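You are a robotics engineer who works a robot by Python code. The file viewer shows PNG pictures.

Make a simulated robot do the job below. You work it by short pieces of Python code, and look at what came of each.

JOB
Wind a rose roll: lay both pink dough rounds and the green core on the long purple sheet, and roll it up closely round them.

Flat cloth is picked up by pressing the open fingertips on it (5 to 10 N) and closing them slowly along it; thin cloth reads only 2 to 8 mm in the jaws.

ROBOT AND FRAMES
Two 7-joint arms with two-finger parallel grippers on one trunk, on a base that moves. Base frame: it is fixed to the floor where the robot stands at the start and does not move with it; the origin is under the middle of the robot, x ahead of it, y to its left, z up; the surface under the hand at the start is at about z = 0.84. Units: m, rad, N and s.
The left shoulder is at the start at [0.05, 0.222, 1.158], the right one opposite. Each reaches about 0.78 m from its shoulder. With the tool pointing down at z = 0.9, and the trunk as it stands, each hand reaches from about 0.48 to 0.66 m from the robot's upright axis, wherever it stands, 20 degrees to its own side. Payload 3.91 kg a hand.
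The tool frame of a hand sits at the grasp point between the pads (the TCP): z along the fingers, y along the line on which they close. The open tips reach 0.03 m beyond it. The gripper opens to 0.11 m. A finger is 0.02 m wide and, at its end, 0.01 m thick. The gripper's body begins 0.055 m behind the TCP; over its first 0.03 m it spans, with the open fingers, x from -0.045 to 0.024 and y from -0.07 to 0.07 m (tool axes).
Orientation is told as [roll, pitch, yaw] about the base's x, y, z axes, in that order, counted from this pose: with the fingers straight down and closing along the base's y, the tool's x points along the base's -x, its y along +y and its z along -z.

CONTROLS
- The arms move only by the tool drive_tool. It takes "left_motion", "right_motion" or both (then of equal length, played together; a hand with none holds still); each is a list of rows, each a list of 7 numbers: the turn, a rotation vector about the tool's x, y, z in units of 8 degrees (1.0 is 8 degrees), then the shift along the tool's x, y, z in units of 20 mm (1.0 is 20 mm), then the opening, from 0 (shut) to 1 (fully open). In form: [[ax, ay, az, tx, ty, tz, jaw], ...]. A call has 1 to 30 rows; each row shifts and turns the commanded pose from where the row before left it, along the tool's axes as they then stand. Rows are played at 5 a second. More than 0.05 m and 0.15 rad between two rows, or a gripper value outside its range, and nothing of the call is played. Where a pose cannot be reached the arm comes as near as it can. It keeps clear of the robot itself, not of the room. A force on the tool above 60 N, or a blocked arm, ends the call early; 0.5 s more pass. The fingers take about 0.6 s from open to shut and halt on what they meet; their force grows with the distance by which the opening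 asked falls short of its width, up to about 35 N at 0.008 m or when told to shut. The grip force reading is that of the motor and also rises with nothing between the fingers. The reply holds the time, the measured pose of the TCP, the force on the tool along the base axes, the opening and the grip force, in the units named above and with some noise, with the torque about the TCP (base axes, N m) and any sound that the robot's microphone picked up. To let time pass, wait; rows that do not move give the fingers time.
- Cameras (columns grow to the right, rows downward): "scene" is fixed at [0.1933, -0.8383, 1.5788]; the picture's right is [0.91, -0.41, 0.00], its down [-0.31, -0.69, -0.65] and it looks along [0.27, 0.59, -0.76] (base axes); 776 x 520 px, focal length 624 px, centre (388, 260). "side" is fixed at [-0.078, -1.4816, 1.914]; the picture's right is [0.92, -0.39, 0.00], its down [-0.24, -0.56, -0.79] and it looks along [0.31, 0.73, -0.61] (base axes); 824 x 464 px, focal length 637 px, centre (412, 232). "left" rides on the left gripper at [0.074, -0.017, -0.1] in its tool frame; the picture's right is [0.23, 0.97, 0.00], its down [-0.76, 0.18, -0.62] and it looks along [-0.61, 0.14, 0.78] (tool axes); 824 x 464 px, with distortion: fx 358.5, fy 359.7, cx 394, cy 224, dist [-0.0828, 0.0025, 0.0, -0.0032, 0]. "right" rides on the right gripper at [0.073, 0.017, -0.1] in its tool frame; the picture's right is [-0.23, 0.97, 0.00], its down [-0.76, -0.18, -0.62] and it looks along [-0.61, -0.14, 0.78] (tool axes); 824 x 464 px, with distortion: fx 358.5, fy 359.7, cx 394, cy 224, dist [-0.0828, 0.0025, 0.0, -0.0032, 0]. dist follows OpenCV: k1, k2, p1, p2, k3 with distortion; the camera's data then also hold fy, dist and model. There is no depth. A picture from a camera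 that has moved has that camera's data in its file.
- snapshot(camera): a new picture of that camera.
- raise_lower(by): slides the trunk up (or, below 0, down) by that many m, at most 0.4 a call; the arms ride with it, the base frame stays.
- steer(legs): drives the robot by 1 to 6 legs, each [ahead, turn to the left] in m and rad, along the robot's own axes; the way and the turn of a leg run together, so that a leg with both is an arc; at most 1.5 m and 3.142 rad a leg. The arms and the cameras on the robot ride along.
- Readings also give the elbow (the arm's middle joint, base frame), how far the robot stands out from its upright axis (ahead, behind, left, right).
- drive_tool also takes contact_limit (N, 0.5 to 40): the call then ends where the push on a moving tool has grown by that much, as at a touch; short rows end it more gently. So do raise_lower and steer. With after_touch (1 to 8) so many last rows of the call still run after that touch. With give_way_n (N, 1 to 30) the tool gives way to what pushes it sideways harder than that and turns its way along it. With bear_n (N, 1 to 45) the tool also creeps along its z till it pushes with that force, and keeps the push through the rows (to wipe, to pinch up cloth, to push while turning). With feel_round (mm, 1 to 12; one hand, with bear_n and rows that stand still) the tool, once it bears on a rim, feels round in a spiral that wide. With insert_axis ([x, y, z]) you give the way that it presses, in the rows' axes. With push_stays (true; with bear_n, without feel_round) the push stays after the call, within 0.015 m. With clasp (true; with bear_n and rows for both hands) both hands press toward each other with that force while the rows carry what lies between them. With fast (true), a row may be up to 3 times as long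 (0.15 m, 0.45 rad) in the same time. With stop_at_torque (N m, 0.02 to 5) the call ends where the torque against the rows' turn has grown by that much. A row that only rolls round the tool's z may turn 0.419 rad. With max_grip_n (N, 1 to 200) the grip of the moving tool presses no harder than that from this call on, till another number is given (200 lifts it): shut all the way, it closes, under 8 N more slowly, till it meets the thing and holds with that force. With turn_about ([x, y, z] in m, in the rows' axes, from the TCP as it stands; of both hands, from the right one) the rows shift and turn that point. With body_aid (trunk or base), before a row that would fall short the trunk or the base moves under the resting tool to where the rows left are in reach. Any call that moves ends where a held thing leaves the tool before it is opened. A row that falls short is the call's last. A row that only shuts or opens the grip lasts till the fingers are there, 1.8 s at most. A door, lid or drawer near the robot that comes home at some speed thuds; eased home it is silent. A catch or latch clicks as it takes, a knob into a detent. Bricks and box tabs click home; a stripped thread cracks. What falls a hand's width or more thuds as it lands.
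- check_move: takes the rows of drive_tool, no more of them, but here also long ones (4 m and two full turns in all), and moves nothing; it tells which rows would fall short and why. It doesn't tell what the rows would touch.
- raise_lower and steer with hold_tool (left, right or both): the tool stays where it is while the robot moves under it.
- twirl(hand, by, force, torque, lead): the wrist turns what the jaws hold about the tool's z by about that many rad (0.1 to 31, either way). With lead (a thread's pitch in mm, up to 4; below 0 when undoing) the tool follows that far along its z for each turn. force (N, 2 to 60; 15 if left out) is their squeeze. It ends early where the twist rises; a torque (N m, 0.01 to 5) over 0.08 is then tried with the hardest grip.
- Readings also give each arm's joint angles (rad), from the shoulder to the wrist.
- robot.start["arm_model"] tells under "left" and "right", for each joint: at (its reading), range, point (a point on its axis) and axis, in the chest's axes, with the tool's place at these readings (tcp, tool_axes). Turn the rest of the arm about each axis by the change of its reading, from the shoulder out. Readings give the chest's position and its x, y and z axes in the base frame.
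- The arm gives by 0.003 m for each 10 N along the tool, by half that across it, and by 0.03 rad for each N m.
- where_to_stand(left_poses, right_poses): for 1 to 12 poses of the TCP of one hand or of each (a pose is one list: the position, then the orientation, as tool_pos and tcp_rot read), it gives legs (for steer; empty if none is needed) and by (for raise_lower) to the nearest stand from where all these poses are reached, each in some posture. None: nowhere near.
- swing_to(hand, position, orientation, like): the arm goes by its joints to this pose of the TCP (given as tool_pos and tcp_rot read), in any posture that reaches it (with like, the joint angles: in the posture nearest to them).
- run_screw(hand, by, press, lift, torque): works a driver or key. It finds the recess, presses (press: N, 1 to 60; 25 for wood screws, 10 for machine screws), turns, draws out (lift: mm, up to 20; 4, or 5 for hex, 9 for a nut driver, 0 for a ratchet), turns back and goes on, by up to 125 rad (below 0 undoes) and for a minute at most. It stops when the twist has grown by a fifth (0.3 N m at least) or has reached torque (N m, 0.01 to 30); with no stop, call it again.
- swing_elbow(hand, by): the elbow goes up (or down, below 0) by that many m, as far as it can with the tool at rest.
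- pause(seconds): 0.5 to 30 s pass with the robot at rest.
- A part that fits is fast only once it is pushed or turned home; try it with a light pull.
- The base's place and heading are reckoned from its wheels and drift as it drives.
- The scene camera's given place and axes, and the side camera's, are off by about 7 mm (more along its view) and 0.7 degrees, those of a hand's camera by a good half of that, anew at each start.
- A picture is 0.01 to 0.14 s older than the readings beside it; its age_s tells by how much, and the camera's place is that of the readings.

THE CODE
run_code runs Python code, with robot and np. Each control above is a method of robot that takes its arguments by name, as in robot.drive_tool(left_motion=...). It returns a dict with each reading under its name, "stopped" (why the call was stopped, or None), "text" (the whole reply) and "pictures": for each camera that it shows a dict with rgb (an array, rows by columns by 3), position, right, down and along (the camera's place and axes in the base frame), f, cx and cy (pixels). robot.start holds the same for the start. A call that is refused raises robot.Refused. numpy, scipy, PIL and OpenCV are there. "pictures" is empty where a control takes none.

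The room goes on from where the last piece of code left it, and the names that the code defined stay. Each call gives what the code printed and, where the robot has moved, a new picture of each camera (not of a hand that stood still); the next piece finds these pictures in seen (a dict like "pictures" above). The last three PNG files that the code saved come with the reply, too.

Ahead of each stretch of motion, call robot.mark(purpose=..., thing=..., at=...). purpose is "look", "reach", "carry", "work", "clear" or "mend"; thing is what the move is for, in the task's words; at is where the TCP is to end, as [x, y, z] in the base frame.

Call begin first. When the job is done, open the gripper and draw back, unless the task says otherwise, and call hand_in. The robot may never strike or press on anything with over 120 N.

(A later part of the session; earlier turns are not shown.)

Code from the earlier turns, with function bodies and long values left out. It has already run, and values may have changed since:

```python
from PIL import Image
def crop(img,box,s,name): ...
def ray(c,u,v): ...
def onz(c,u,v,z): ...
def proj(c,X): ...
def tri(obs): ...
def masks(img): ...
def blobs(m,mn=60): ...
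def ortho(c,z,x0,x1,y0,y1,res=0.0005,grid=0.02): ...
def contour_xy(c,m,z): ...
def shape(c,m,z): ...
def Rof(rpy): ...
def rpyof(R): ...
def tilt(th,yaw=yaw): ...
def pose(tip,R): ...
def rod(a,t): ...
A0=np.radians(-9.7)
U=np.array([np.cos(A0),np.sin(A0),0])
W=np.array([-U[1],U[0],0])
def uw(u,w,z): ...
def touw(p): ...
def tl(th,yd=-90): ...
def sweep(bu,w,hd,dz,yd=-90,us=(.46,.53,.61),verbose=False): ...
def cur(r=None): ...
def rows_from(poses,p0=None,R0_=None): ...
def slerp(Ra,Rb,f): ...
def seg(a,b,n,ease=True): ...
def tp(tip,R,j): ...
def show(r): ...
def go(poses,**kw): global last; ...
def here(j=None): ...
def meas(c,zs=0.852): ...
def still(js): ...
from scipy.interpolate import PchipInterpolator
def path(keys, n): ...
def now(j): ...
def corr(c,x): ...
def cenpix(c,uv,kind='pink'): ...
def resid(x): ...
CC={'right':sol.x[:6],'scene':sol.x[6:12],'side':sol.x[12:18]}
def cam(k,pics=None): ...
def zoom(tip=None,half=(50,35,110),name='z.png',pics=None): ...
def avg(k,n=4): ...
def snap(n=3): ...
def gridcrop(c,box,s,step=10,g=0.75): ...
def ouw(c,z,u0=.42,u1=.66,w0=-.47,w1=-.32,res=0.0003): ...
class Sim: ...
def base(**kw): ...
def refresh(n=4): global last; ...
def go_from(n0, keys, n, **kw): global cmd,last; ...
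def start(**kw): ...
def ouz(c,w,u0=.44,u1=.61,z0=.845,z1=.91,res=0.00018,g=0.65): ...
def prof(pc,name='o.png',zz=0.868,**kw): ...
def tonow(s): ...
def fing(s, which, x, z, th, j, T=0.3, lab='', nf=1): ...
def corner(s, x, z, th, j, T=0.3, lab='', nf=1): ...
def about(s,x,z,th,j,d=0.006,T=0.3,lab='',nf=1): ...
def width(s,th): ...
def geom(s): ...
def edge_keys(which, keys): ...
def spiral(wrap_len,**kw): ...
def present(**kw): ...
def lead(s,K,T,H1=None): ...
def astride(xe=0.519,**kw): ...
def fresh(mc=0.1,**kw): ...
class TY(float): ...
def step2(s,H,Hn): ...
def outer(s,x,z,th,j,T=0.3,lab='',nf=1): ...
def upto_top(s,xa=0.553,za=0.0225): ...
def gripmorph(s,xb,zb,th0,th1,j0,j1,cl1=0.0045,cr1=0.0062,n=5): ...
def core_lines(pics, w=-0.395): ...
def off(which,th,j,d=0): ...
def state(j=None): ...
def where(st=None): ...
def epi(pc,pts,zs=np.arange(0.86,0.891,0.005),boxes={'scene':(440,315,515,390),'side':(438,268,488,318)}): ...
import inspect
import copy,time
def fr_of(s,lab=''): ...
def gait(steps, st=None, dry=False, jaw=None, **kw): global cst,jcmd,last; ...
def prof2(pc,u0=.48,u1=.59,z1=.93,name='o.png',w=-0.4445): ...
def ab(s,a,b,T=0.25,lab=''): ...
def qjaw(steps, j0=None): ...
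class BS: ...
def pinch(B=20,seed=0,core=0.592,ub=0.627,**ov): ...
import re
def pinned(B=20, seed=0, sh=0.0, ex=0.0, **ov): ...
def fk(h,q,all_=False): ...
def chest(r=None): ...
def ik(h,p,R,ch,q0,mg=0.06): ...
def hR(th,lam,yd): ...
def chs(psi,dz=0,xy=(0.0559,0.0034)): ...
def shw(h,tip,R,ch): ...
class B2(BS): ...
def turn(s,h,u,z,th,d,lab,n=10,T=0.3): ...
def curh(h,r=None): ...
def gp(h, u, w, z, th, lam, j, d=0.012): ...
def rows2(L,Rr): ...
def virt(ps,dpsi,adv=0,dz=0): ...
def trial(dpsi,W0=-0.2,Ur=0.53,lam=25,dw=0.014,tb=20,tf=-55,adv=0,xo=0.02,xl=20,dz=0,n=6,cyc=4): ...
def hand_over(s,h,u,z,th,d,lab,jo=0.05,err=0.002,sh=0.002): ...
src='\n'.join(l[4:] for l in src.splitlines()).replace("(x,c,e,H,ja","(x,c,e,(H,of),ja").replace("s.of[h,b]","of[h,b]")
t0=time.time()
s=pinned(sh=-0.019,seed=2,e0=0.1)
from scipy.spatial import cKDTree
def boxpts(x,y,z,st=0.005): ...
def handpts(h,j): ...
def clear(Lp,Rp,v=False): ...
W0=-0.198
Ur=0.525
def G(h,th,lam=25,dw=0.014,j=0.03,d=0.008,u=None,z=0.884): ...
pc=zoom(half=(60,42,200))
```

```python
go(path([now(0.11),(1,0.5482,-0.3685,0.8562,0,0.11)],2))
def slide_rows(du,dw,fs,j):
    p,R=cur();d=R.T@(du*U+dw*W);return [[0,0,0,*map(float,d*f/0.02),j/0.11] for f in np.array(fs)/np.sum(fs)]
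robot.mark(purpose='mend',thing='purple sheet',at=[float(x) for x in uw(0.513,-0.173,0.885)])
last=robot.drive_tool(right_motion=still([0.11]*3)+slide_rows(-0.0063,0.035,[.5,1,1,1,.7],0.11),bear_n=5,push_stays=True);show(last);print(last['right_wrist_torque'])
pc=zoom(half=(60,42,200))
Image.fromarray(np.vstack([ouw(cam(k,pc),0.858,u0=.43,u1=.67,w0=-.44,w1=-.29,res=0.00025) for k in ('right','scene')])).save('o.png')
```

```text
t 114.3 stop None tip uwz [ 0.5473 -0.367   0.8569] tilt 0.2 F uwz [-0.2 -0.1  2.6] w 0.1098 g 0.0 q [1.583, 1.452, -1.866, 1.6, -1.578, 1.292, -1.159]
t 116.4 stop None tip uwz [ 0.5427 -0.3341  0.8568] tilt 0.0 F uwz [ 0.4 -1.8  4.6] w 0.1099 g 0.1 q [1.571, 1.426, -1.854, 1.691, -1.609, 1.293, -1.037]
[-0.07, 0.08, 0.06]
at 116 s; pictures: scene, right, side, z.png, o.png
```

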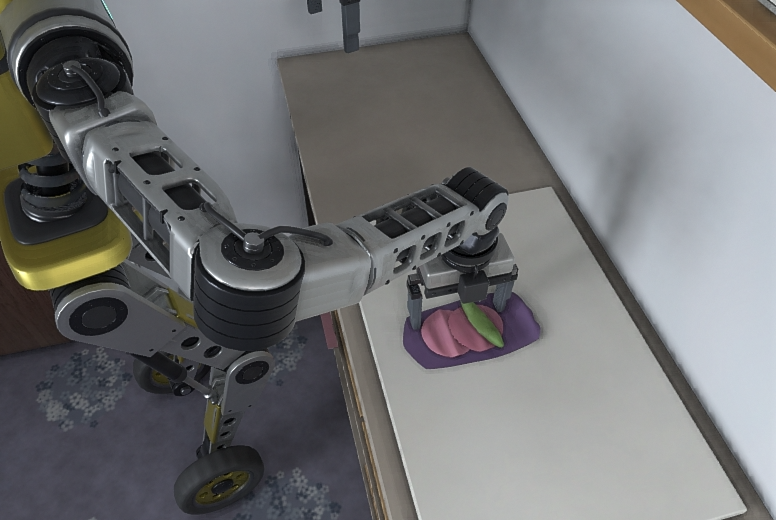

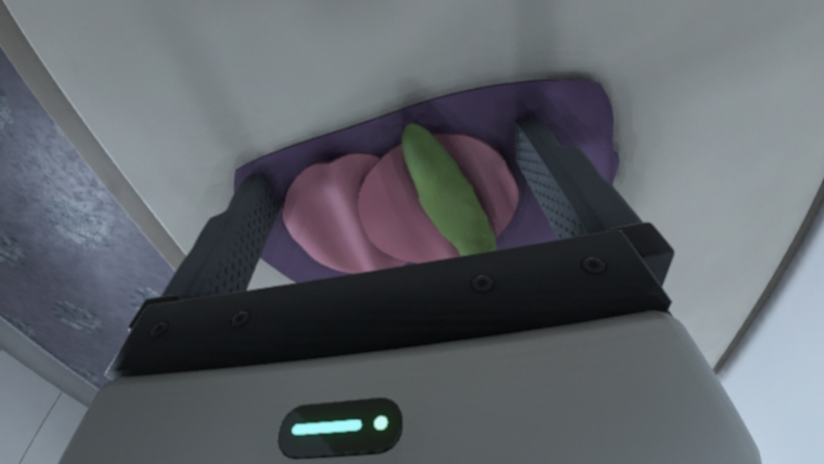

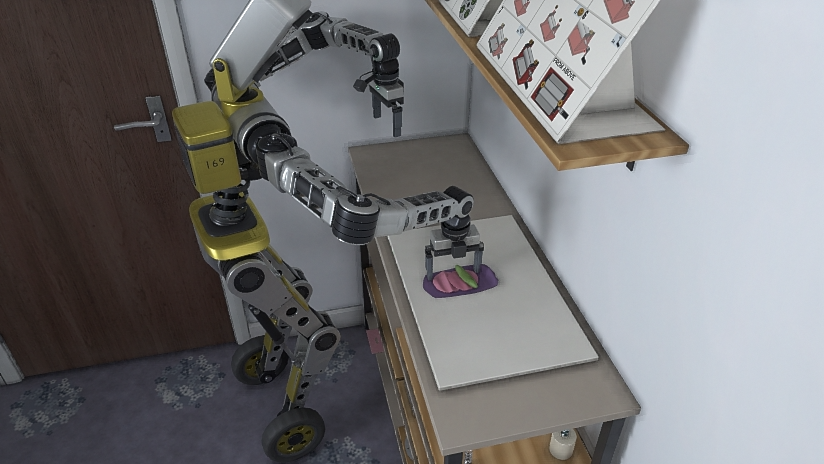

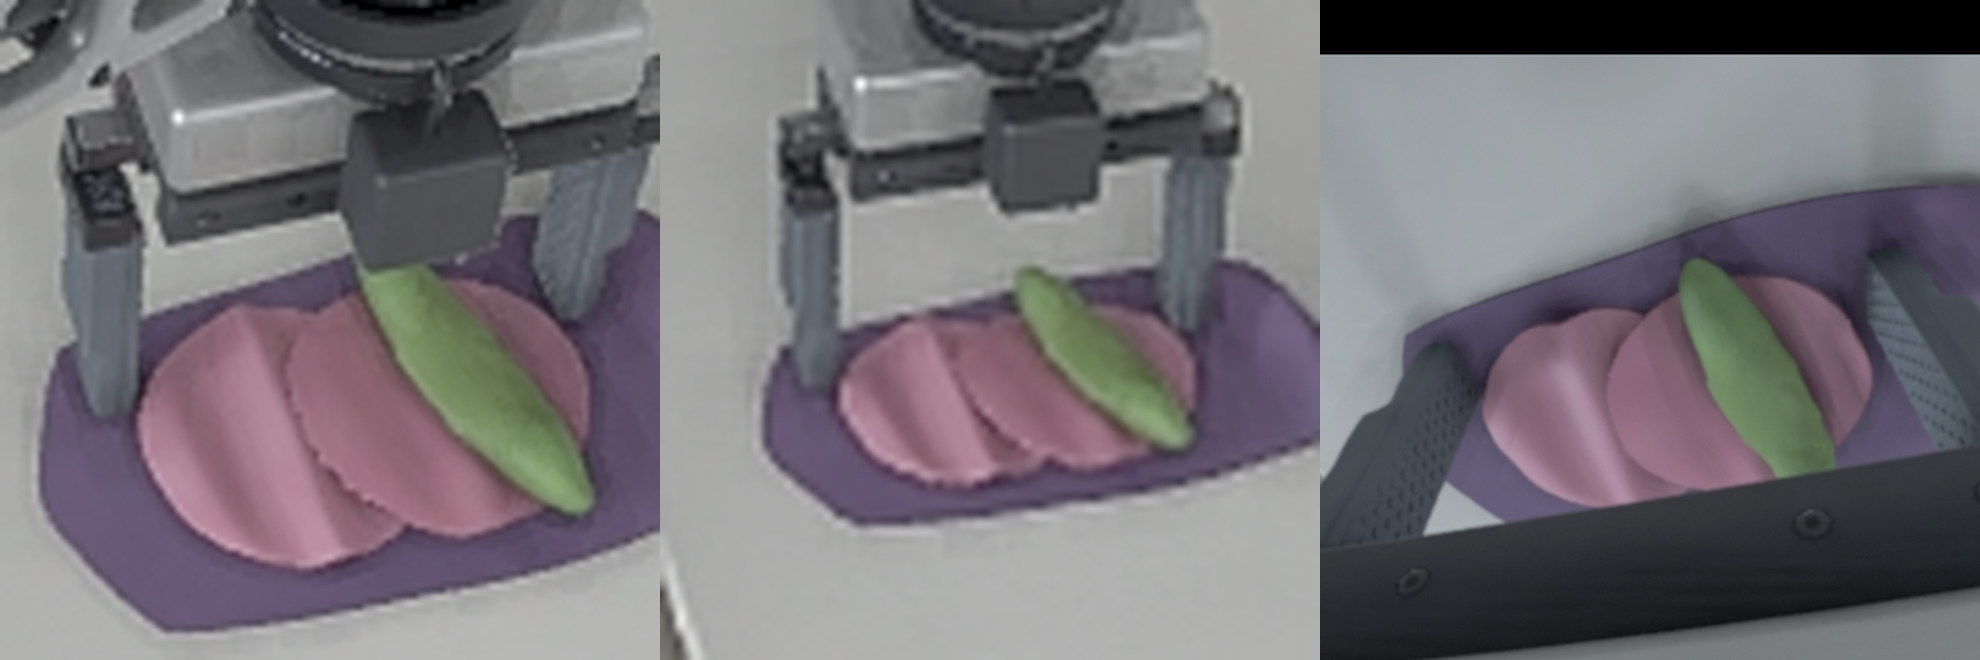

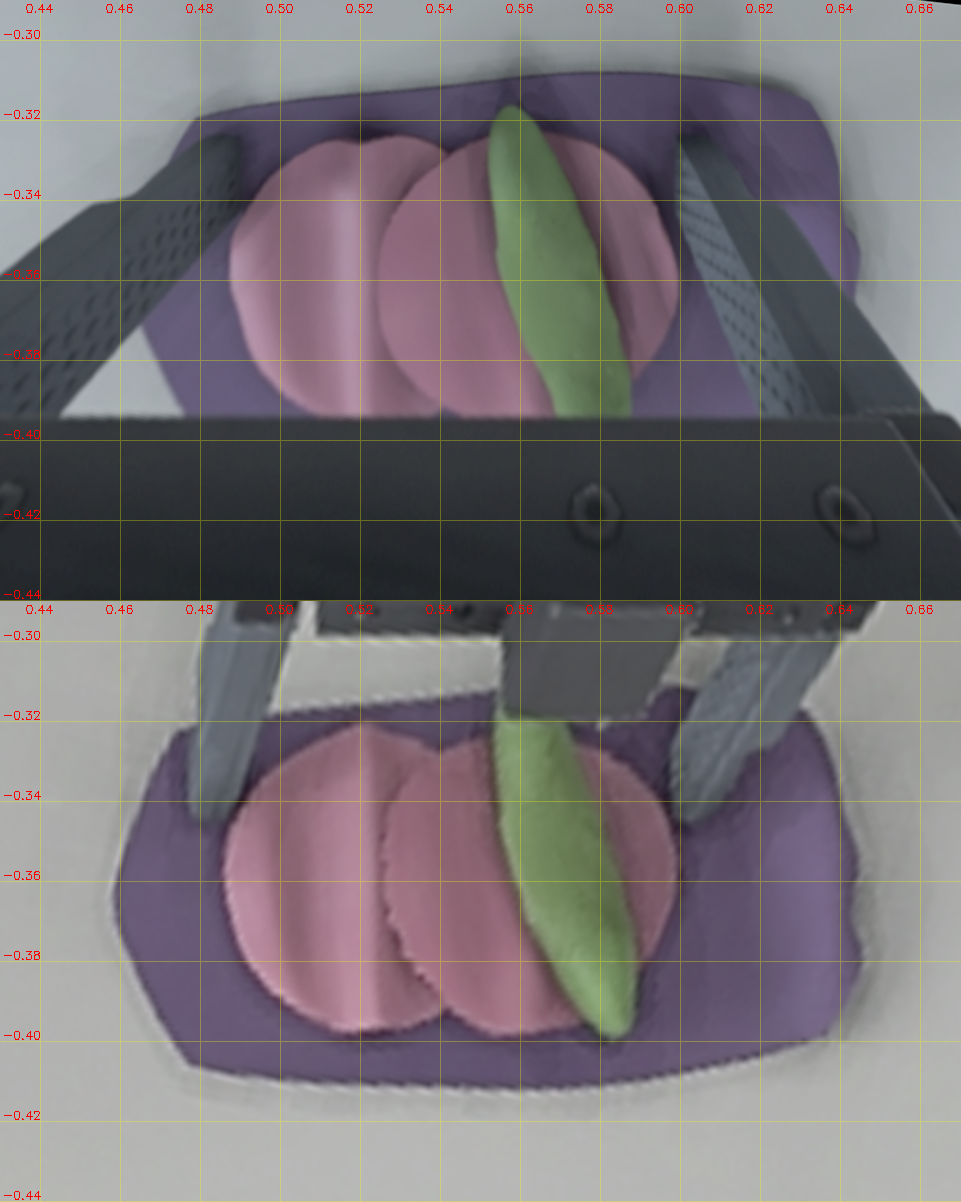

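```python
last=robot.drive_tool(right_motion=slide_rows(0.513-0.5427,-0.173+0.3341,[.3,.65]+[1]*10+[.65,.3],0.11),bear_n=4.5);show(last)
robot.mark(purpose='mend',thing='green core',at=[float(x) for x in uw(0.540,-0.198,0.917)])
n0=now(0.11);K=np.array([(0,*n0[1:4],0,0.11),(0.3,n0[1],n0[2],0.872,0,0.11),(0.6,0.522,-0.183,0.886,6,0.08),(1,0.540,-0.198,0.887,16,0.038)]);f=PchipInterpolator(K[:,0],K[:,1:])
go([tp(uw(*f(t)[:3]),tl(0,-90+f(t)[3]),f(t)[4]) for t in np.linspace(0,1,9)[1:]])
pc=zoom(half=(60,42,200))
def top(pc,ks=('right','scene'),z=0.858,name='o.png',u0=.41,u1=.64,w0=-.27,w1=-.12,res=0.00025):
    Image.fromarray(np.vstack([ouw(cam(k,pc),z,u0=u0,u1=u1,w0=w0,w1=w1,res=res) for k in ks])).save(name)
top(pc)
```

```text
t 119.5 stop None tip uwz [ 0.512  -0.1745  0.8547] tilt -0.1 F uwz [-0.  -2.3  4.1] w 0.1099 g 0.1 q [1.513, 1.145, -1.796, 1.943, -1.7, 1.325, -0.492]
t 121.6 stop None tip uwz [ 0.5396 -0.1968  0.8859] tilt 0.2 F uwz [-0.2  0.3 -0.4] w 0.0863 g 0.0 q [1.559, 1.178, -1.742, 1.85, -1.616, 1.391, -0.929]
at 123 s; pictures: scene, right, side, z.png, o.png
```

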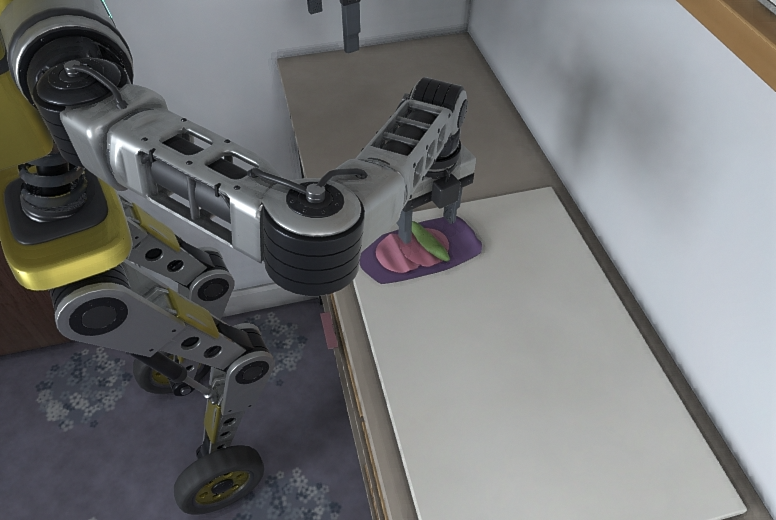

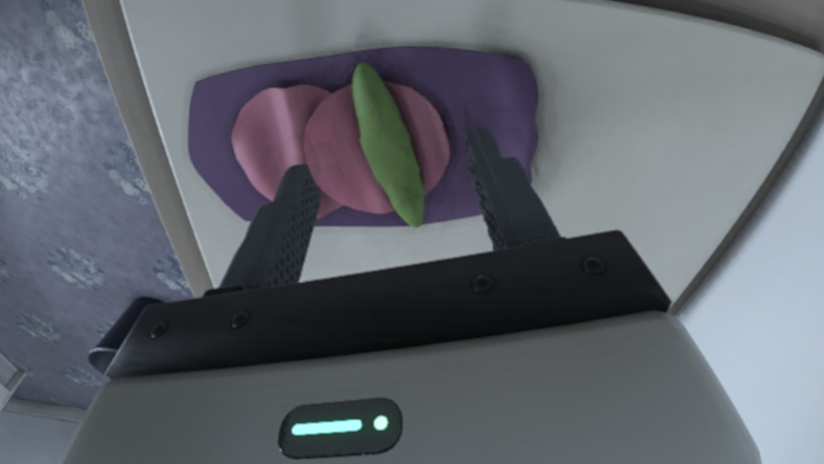

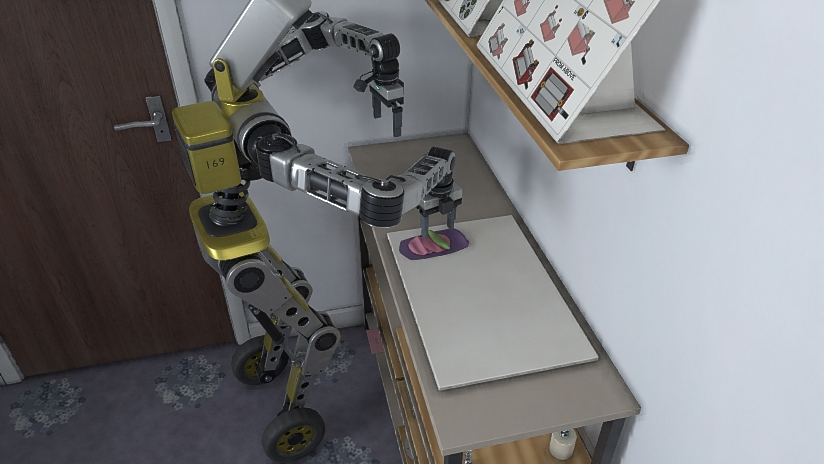

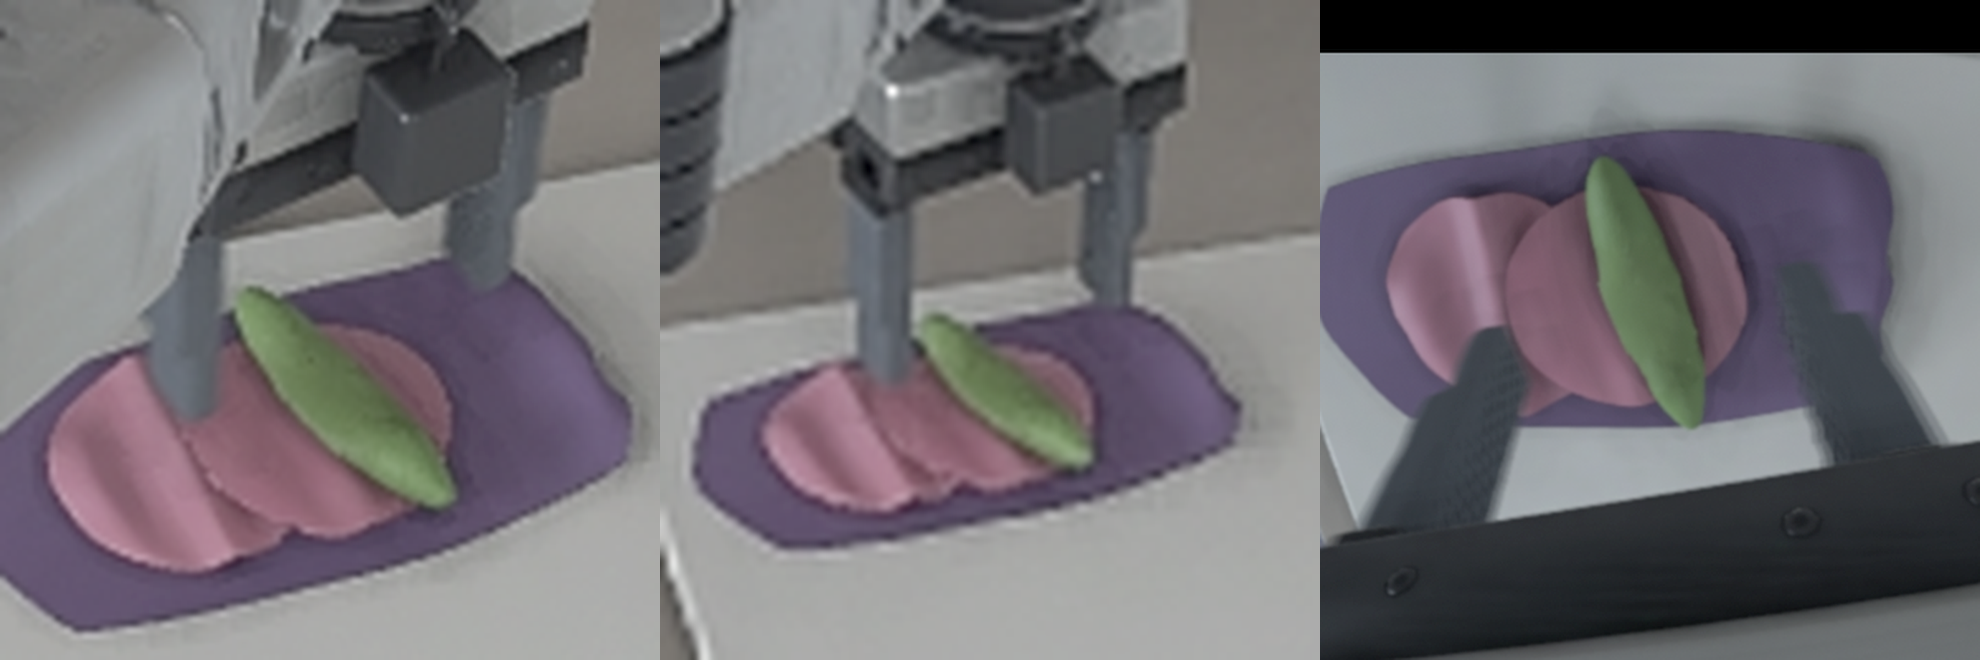

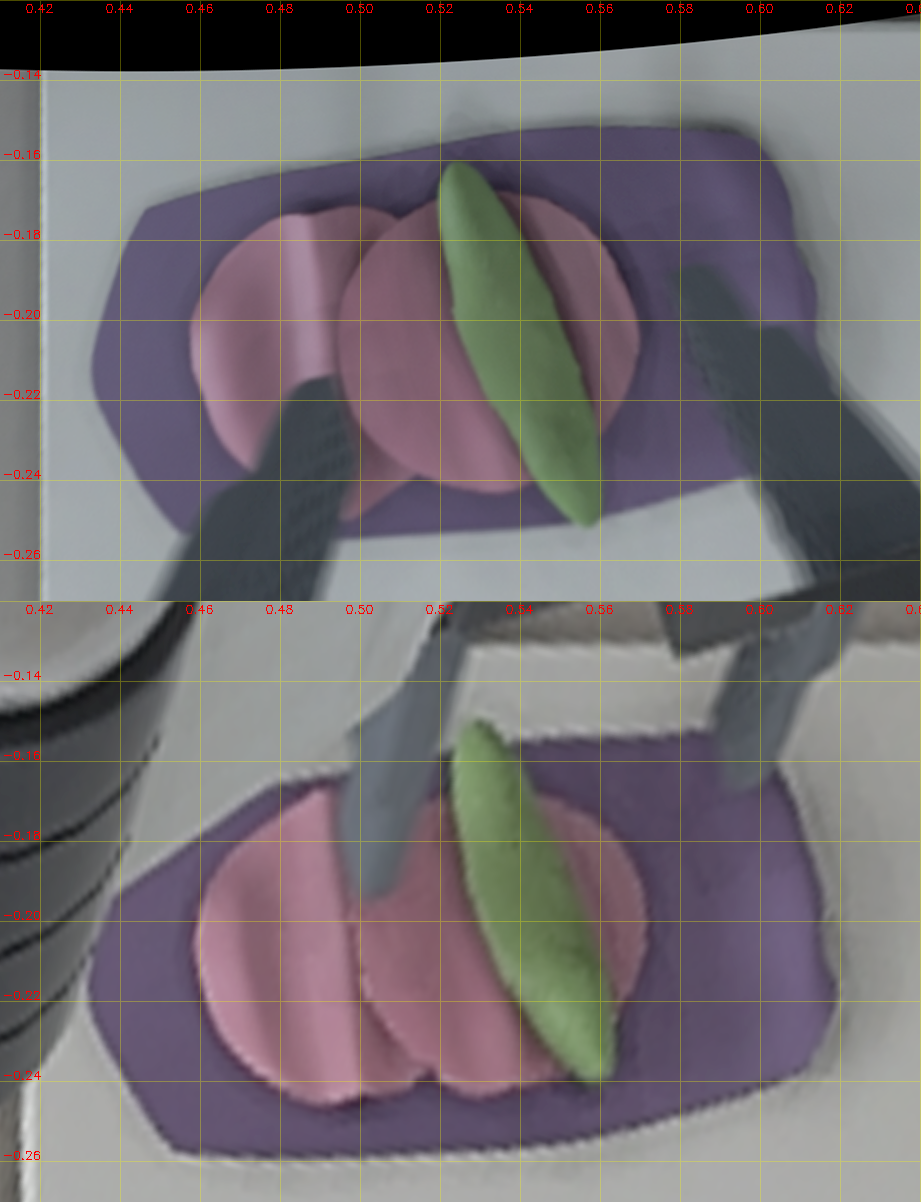

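```python
A00=A0
def setframe(deg):
    global A0,U,W
    A0=A00+np.radians(deg);U=np.array([np.cos(A0),np.sin(A0),0]);W=np.array([-np.sin(A0),np.cos(A0),0])
Pc=uw(0.540,-0.203,0.86);setframe(5.4);print(touw(Pc))
W0=touw(Pc)[1];Ur=touw(Pc)[0]-0.012
last=robot.snapshot(camera='right') if 'right_tool_pos' in robot.snapshot(camera='right') else last
for dpsi in (-0.3,-0.38,-0.46):
  for dz in (0,-0.05):
    w=W0-0.010;Rr=[tp(uw(Ur+.02,w,0.89),tl(0),.03),tp(uw(Ur+.078,w,0.856),tl(5),.03),tp(uw(Ur,w,0.872),tl(0),.03),tp(uw(Ur-.02,w,0.878),tl(29),.03),tp(uw(Ur,w,0.868),tl(-42),.03),tp(uw(Ur+.005,w,0.86),tl(13),.03),G('right',-55,0,0.01),G('right',-55,0,0.01)]
    L=[gp('left',0.45,0.0,1.03,0,25,.05)]*6+[G('left',10,dw=.06,z=0.93),G('left',10,dw=0.019)]
    for k in range(3):
        for t in np.linspace(0,1,7)[1:]:
            e=min(1,1.3*np.sin(np.pi*t));a=G('right' if k%2==0 else 'left',-48+66*t,25+15*e,0.014+0.03*e,0.05);b=G('left' if k%2==0 else 'right',18-66*t)
            Rr.append((a,b)[k%2]);L.append((b,a)[k%2])
    print(dpsi,dz,re.sub(r'; with body_aid[^)]*','',robot.check_move(**rows2(virt(L,dpsi,0,dz),virt(Rr,dpsi,0,dz)))['text']))
setframe(0)
```

```text
[ 0.5185 -0.2529  0.86  ]
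-0.3 0 right hand would fall short: row 7, 8 (row 7: joint 5 at its end (1 is at the shoulder); short by 0.003 m and 0.087 rad; another posture of the arm reaches the last pose)
-0.3 -0.05 every row is in reach
-0.38 0 right hand would fall short: row 7, 8 (row 7: joint 5 at its end (1 is at the shoulder); short by 0.002 m and 0.087 rad; another posture of the arm reaches the last pose)
-0.38 -0.05 every row is in reach
-0.46 0 right hand would fall short: row 7, 8 (row 7: joint 5 at its end (1 is at the shoulder); short by 0.002 m and 0.07 rad; another posture of the arm reaches the last pose)
-0.46 -0.05 every row is in reach
at 124 s; pictures: scene, right, side
```

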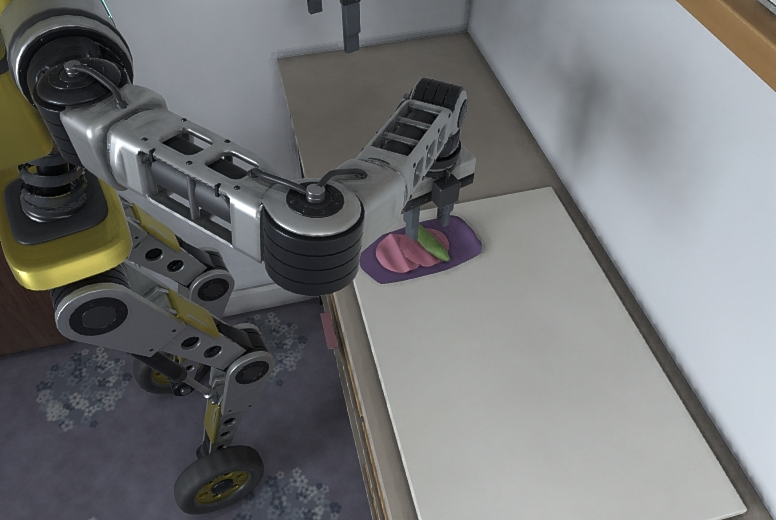

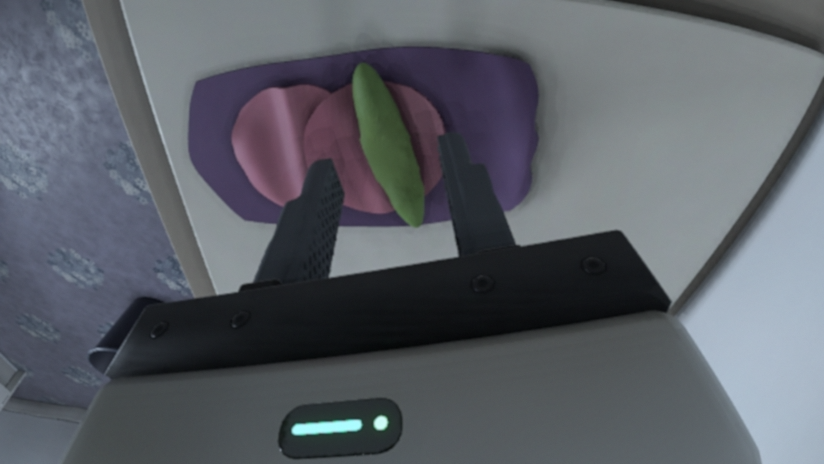

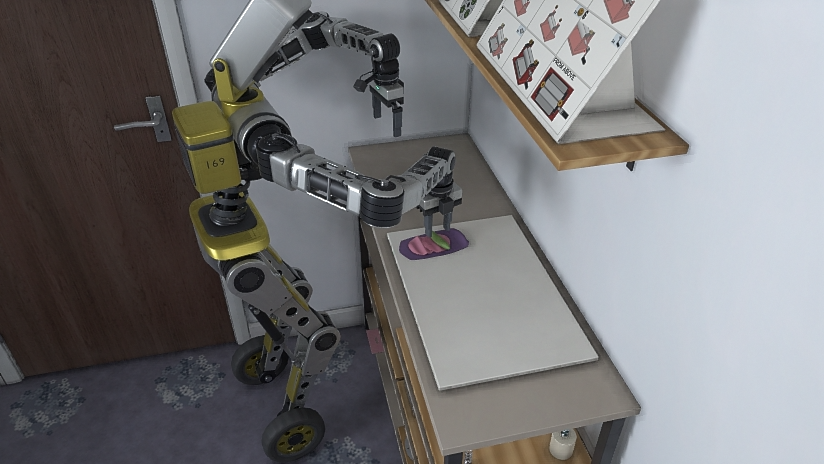

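```python
pcA=snap(6)
robot.mark(purpose='mend',thing='purple sheet',at=[float(x) for x in cur()[0]])
last=robot.steer(legs=[[0,-0.38]],hold_tool='both');print(last['stopped'])
if not last['stopped']: last=robot.raise_lower(by=-0.05,hold_tool='both')
print(last['text'])
pc=snap(6)
Image.fromarray(np.vstack([np.hstack([ouw(cam(k,q),0.858,u0=.41,u1=.64,w0=-.27,w1=-.12,res=0.00027) for q in (pcA,pc)]) for k in ('right','scene')])).save('o.png')
```

```text
None
clock: 129.7
left_tool_pos: [0.4565, -0.0334, 1.1161]
left_tcp_rot: [0.0, 0.002, 0.098]
left_ft_force: [0.1, 0.4, -0.8]
left_wrist_torque: [0.01, 0.0, -0.02]
left_width: 0.1101
left_gripper_force: 0.1
left_joint angles: [2.049, 0.468, -1.532, 1.676, -1.112, 1.77, -1.499]
left_elbow: [0.4314, 0.2452, 1.2393]
right_tool_pos: [0.5008, -0.2797, 0.9169]
right_tcp_rot: [-0.003, 0.01, -1.45]
right_ft_force: [0.1, 0.1, -0.6]
right_wrist_torque: [0.01, 0.02, -0.01]
right_width: 0.038
right_gripper_force: 0.1
right_joint angles: [1.621, 0.557, -1.667, 1.459, -1.51, 1.504, -1.075]
right_elbow: [0.2568, -0.4331, 1.1258]
trunk travel left (down, up): [-0.353, 0.13]
robot x, y, heading: [0.0579, 0.0007, -0.28]
stands out: [0.568, 0.293, 0.397, 0.428]
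chest position: [0.0567, 0.0038, 1.1131]
chest axes: [[0.9608, -0.2771, 0.0001], [0.2771, 0.9608, 0.0], [-0.0001, 0.0, 1.0]]
at 130 s; pictures: scene, right, left, side, o.png
```

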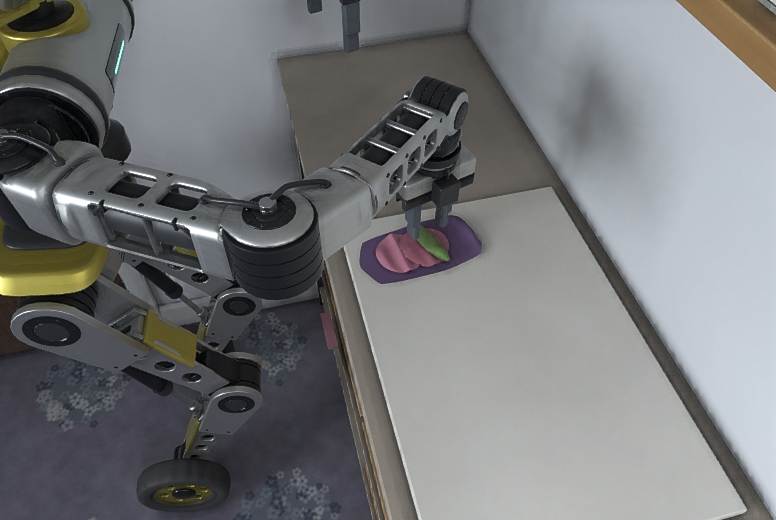

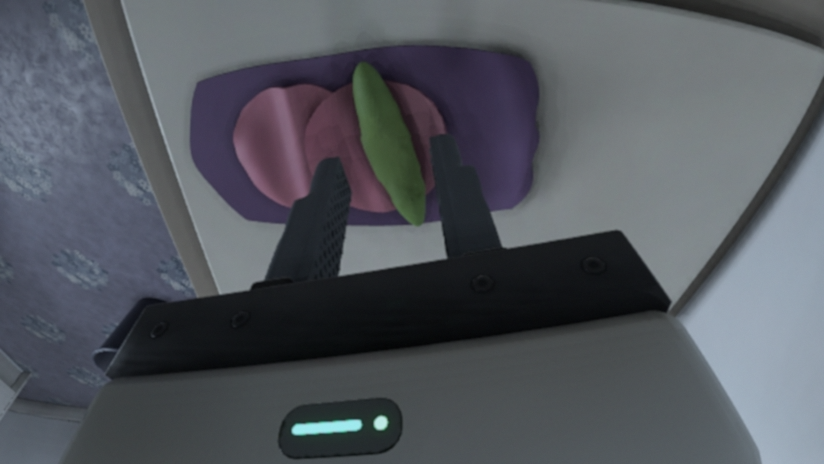

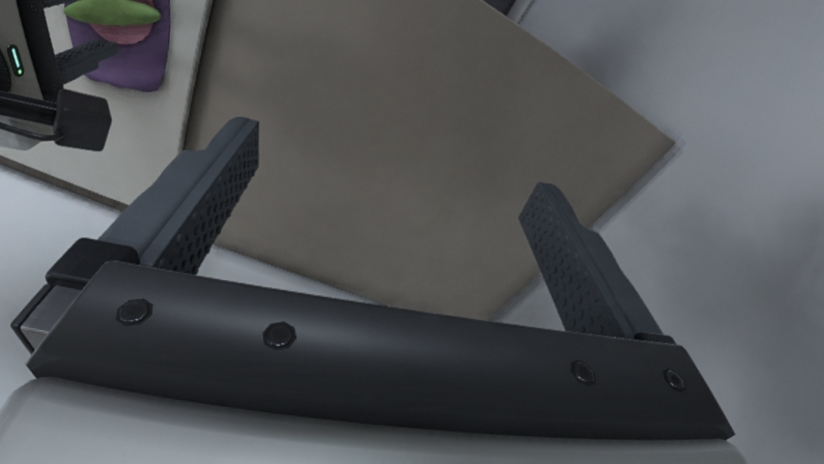

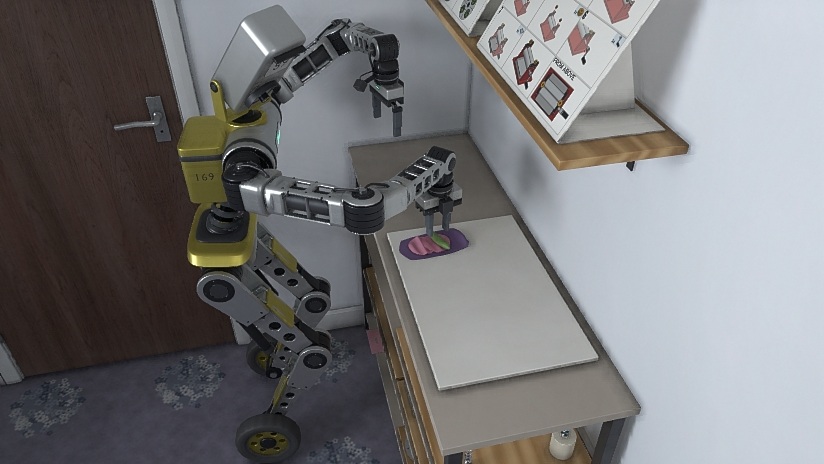

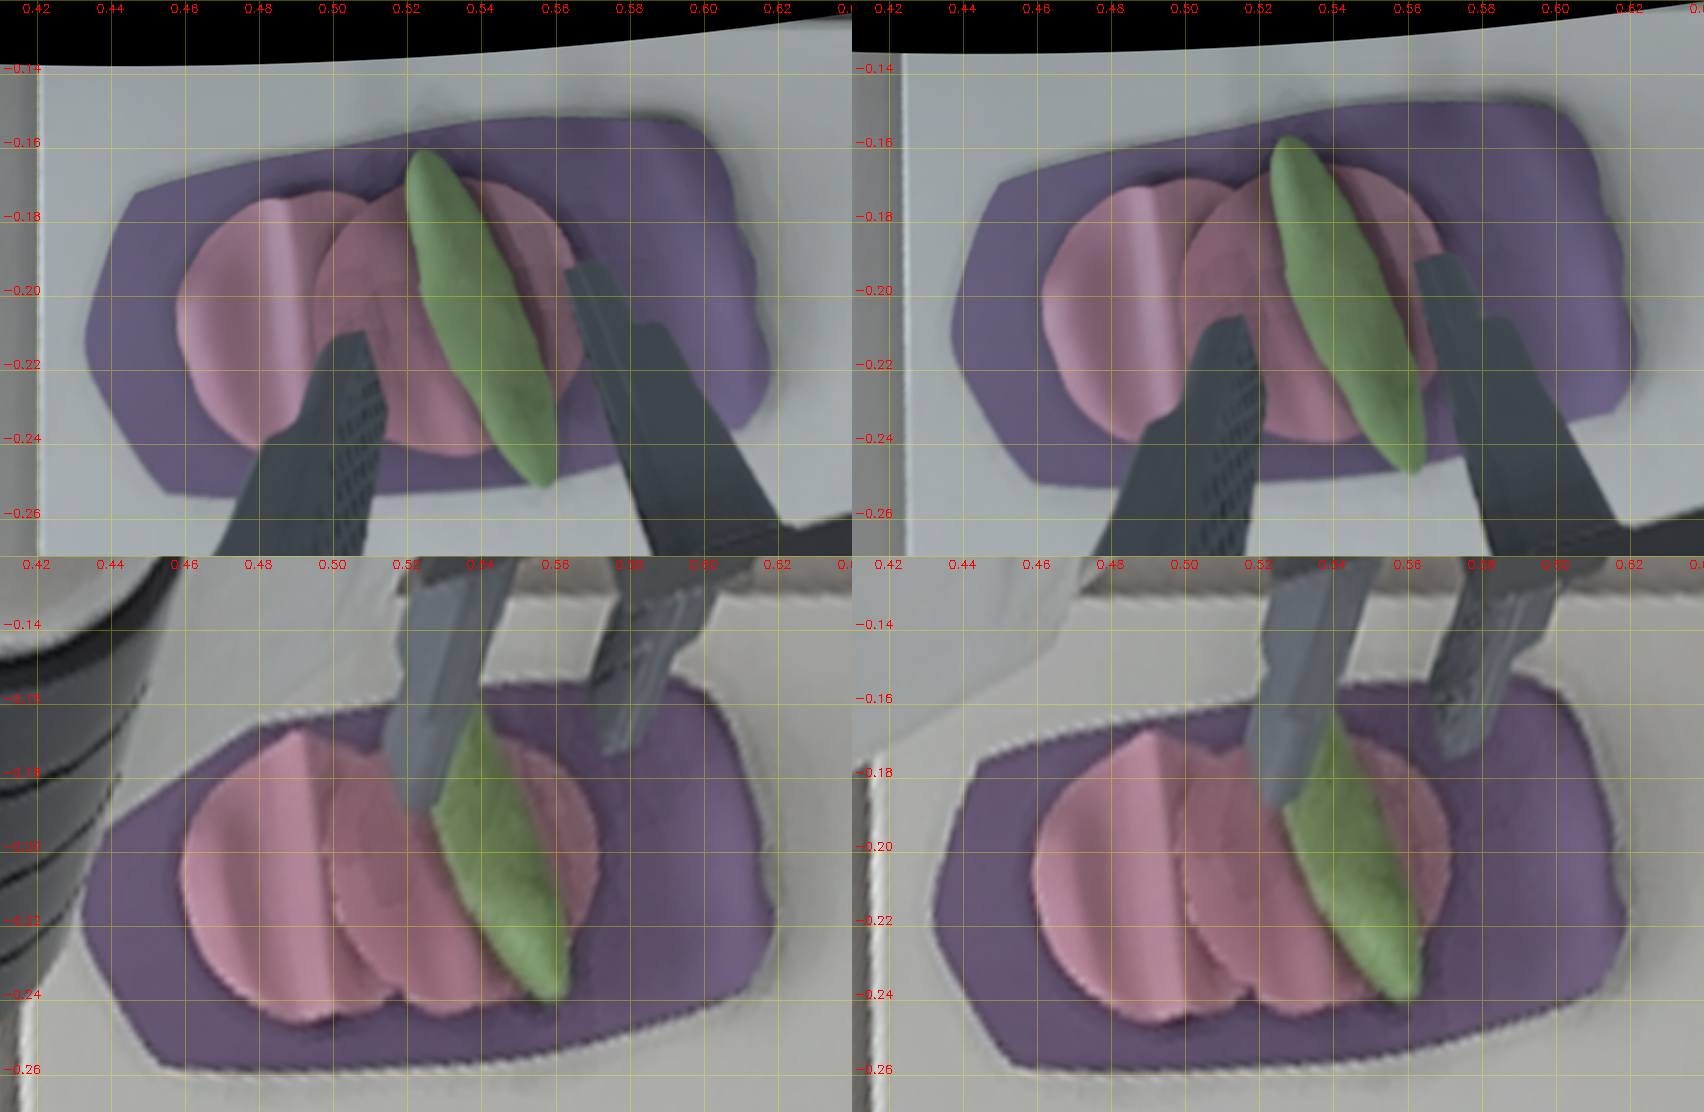

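```python
print(CC)
setframe(5.4)
def outline(k,col,z,pics):
    c=cam(k,pics);b=max(blobs(masks(c['rgb'])[col]),key=lambda t:t[1][4])[0];xy=contour_xy(c,b,z);return np.array([touw([*p,0])[:2] for p in xy])
q=outline('right','green',0.866,pc);m=q.mean(0);v=np.linalg.svd(q-m)[2][0];print('core',m,np.degrees(np.arctan2(v[0],-v[1])),np.ptp((q-m)@v),np.ptp((q-m)@[v[1],-v[0]]))
top(pc,ks=('right','scene','side'),z=0.856,u0=.39,u1=.62,w0=-.315,w1=-.185,res=0.00027)
```

```text
{'right': array([-0.005 ,  0.0017, -0.0032,  0.0026,  0.0018, -0.0085]), 'scene': array([-0.0168, -0.0068, -0.0055, -0.0003,  0.0031,  0.0123]), 'side': array([-0.001 , -0.    ,  0.0035,  0.0008,  0.0015, -0.003 ])}
core [ 0.5209 -0.2427] 16.91196482803359 0.09142036375827675 0.02237384406984161
at 130 s; pictures: o.png
```

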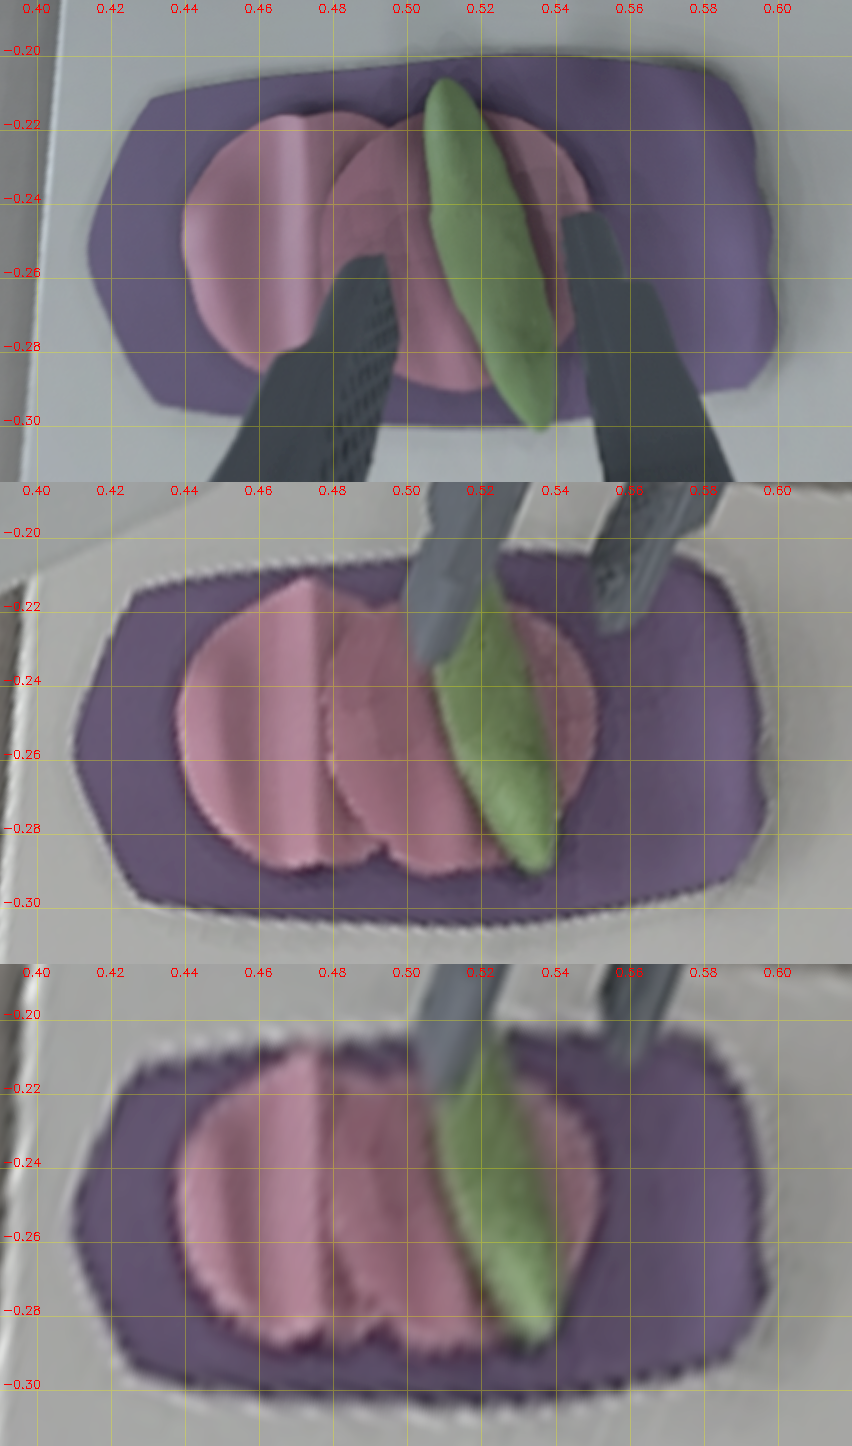

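```python
Pcore=uw(0.5225,-0.2495,0.866);Pend=uw(0.5985,-0.247,0.856);Ptail=uw(0.414,-0.253,0.856)
SH={'scene':0.0035*U+0.004*W,'side':0.0035*U+0.002*W,'right':0*U,'left':0*U};CC.setdefault('left',np.zeros(6))
def cam(k,pics=None):
    c=corr((pics or seen)[k],CC[k]);c['position']=c['position']+SH[k];return c
setframe(7.0);print(touw(Pcore),touw(Pend),touw(Ptail),now(0.038))
uc,wc,_=touw(Pcore);n0=now(0.038);yw=np.degrees(last['right_tcp_rot'][2]-A0)+90;print(yw)
def ypath(keys,n):
    # keys: (time share, u, w, z of the tips, yaw from the work's axis, opening)
    K=np.array(keys,float);f=PchipInterpolator(K[:,0],K[:,1:]);return [tp(uw(*f(t)[:3]),tl(0,-90+f(t)[3]),f(t)[4]) for t in np.linspace(0,1,n+1)[1:]]
robot.mark(purpose='mend',thing='green core',at=[float(x) for x in uw(uc,wc,0.8925)])
go(ypath([(0,*n0[1:4],yw,0.038),(0.5,uc,wc,0.876,15,0.038),(1,uc,wc,0.8625,15,0.031)],6),max_grip_n=6)
last=robot.drive_tool(right_motion=still([0.024,0.019,0.0155,0.0155,0.0155]));show(last)
def snap(n=3,ks=('scene','side','right')): return {k:avg(k,n) for k in ks}
pc=zoom(half=(35,28,110));top(pc,z=0.864,u0=.44,u1=.60,w0=-.325,w1=-.205,res=0.0002)
```

```text
[ 0.5153 -0.264   0.866 ] [ 0.5914 -0.2636  0.856 ] [ 0.4068 -0.2645  0.856 ] (0, np.float64(0.5132808510794866), np.float64(-0.2555178552965925), np.float64(0.8869016349806489), np.float64(0.2652396228087983), 0.038)
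9.621119706030626
t 131.1 stop None tip uwz [ 0.5175 -0.2657  0.8618] tilt 0.1 F uwz [ 0.2  0.5 -0.4] w 0.0313 g 0.0 q [1.581, 0.56, -1.686, 1.442, -1.548, 1.464, -1.185]
t 133.4 stop None tip uwz [ 0.5176 -0.2654  0.8614] tilt 0.1 F uwz [-0.2  1.4 -0.4] w 0.0156 g 0.9 q [1.58, 0.56, -1.686, 1.442, -1.548, 1.463, -1.185]
at 133 s; pictures: scene, right, side, z.png, o.png
```

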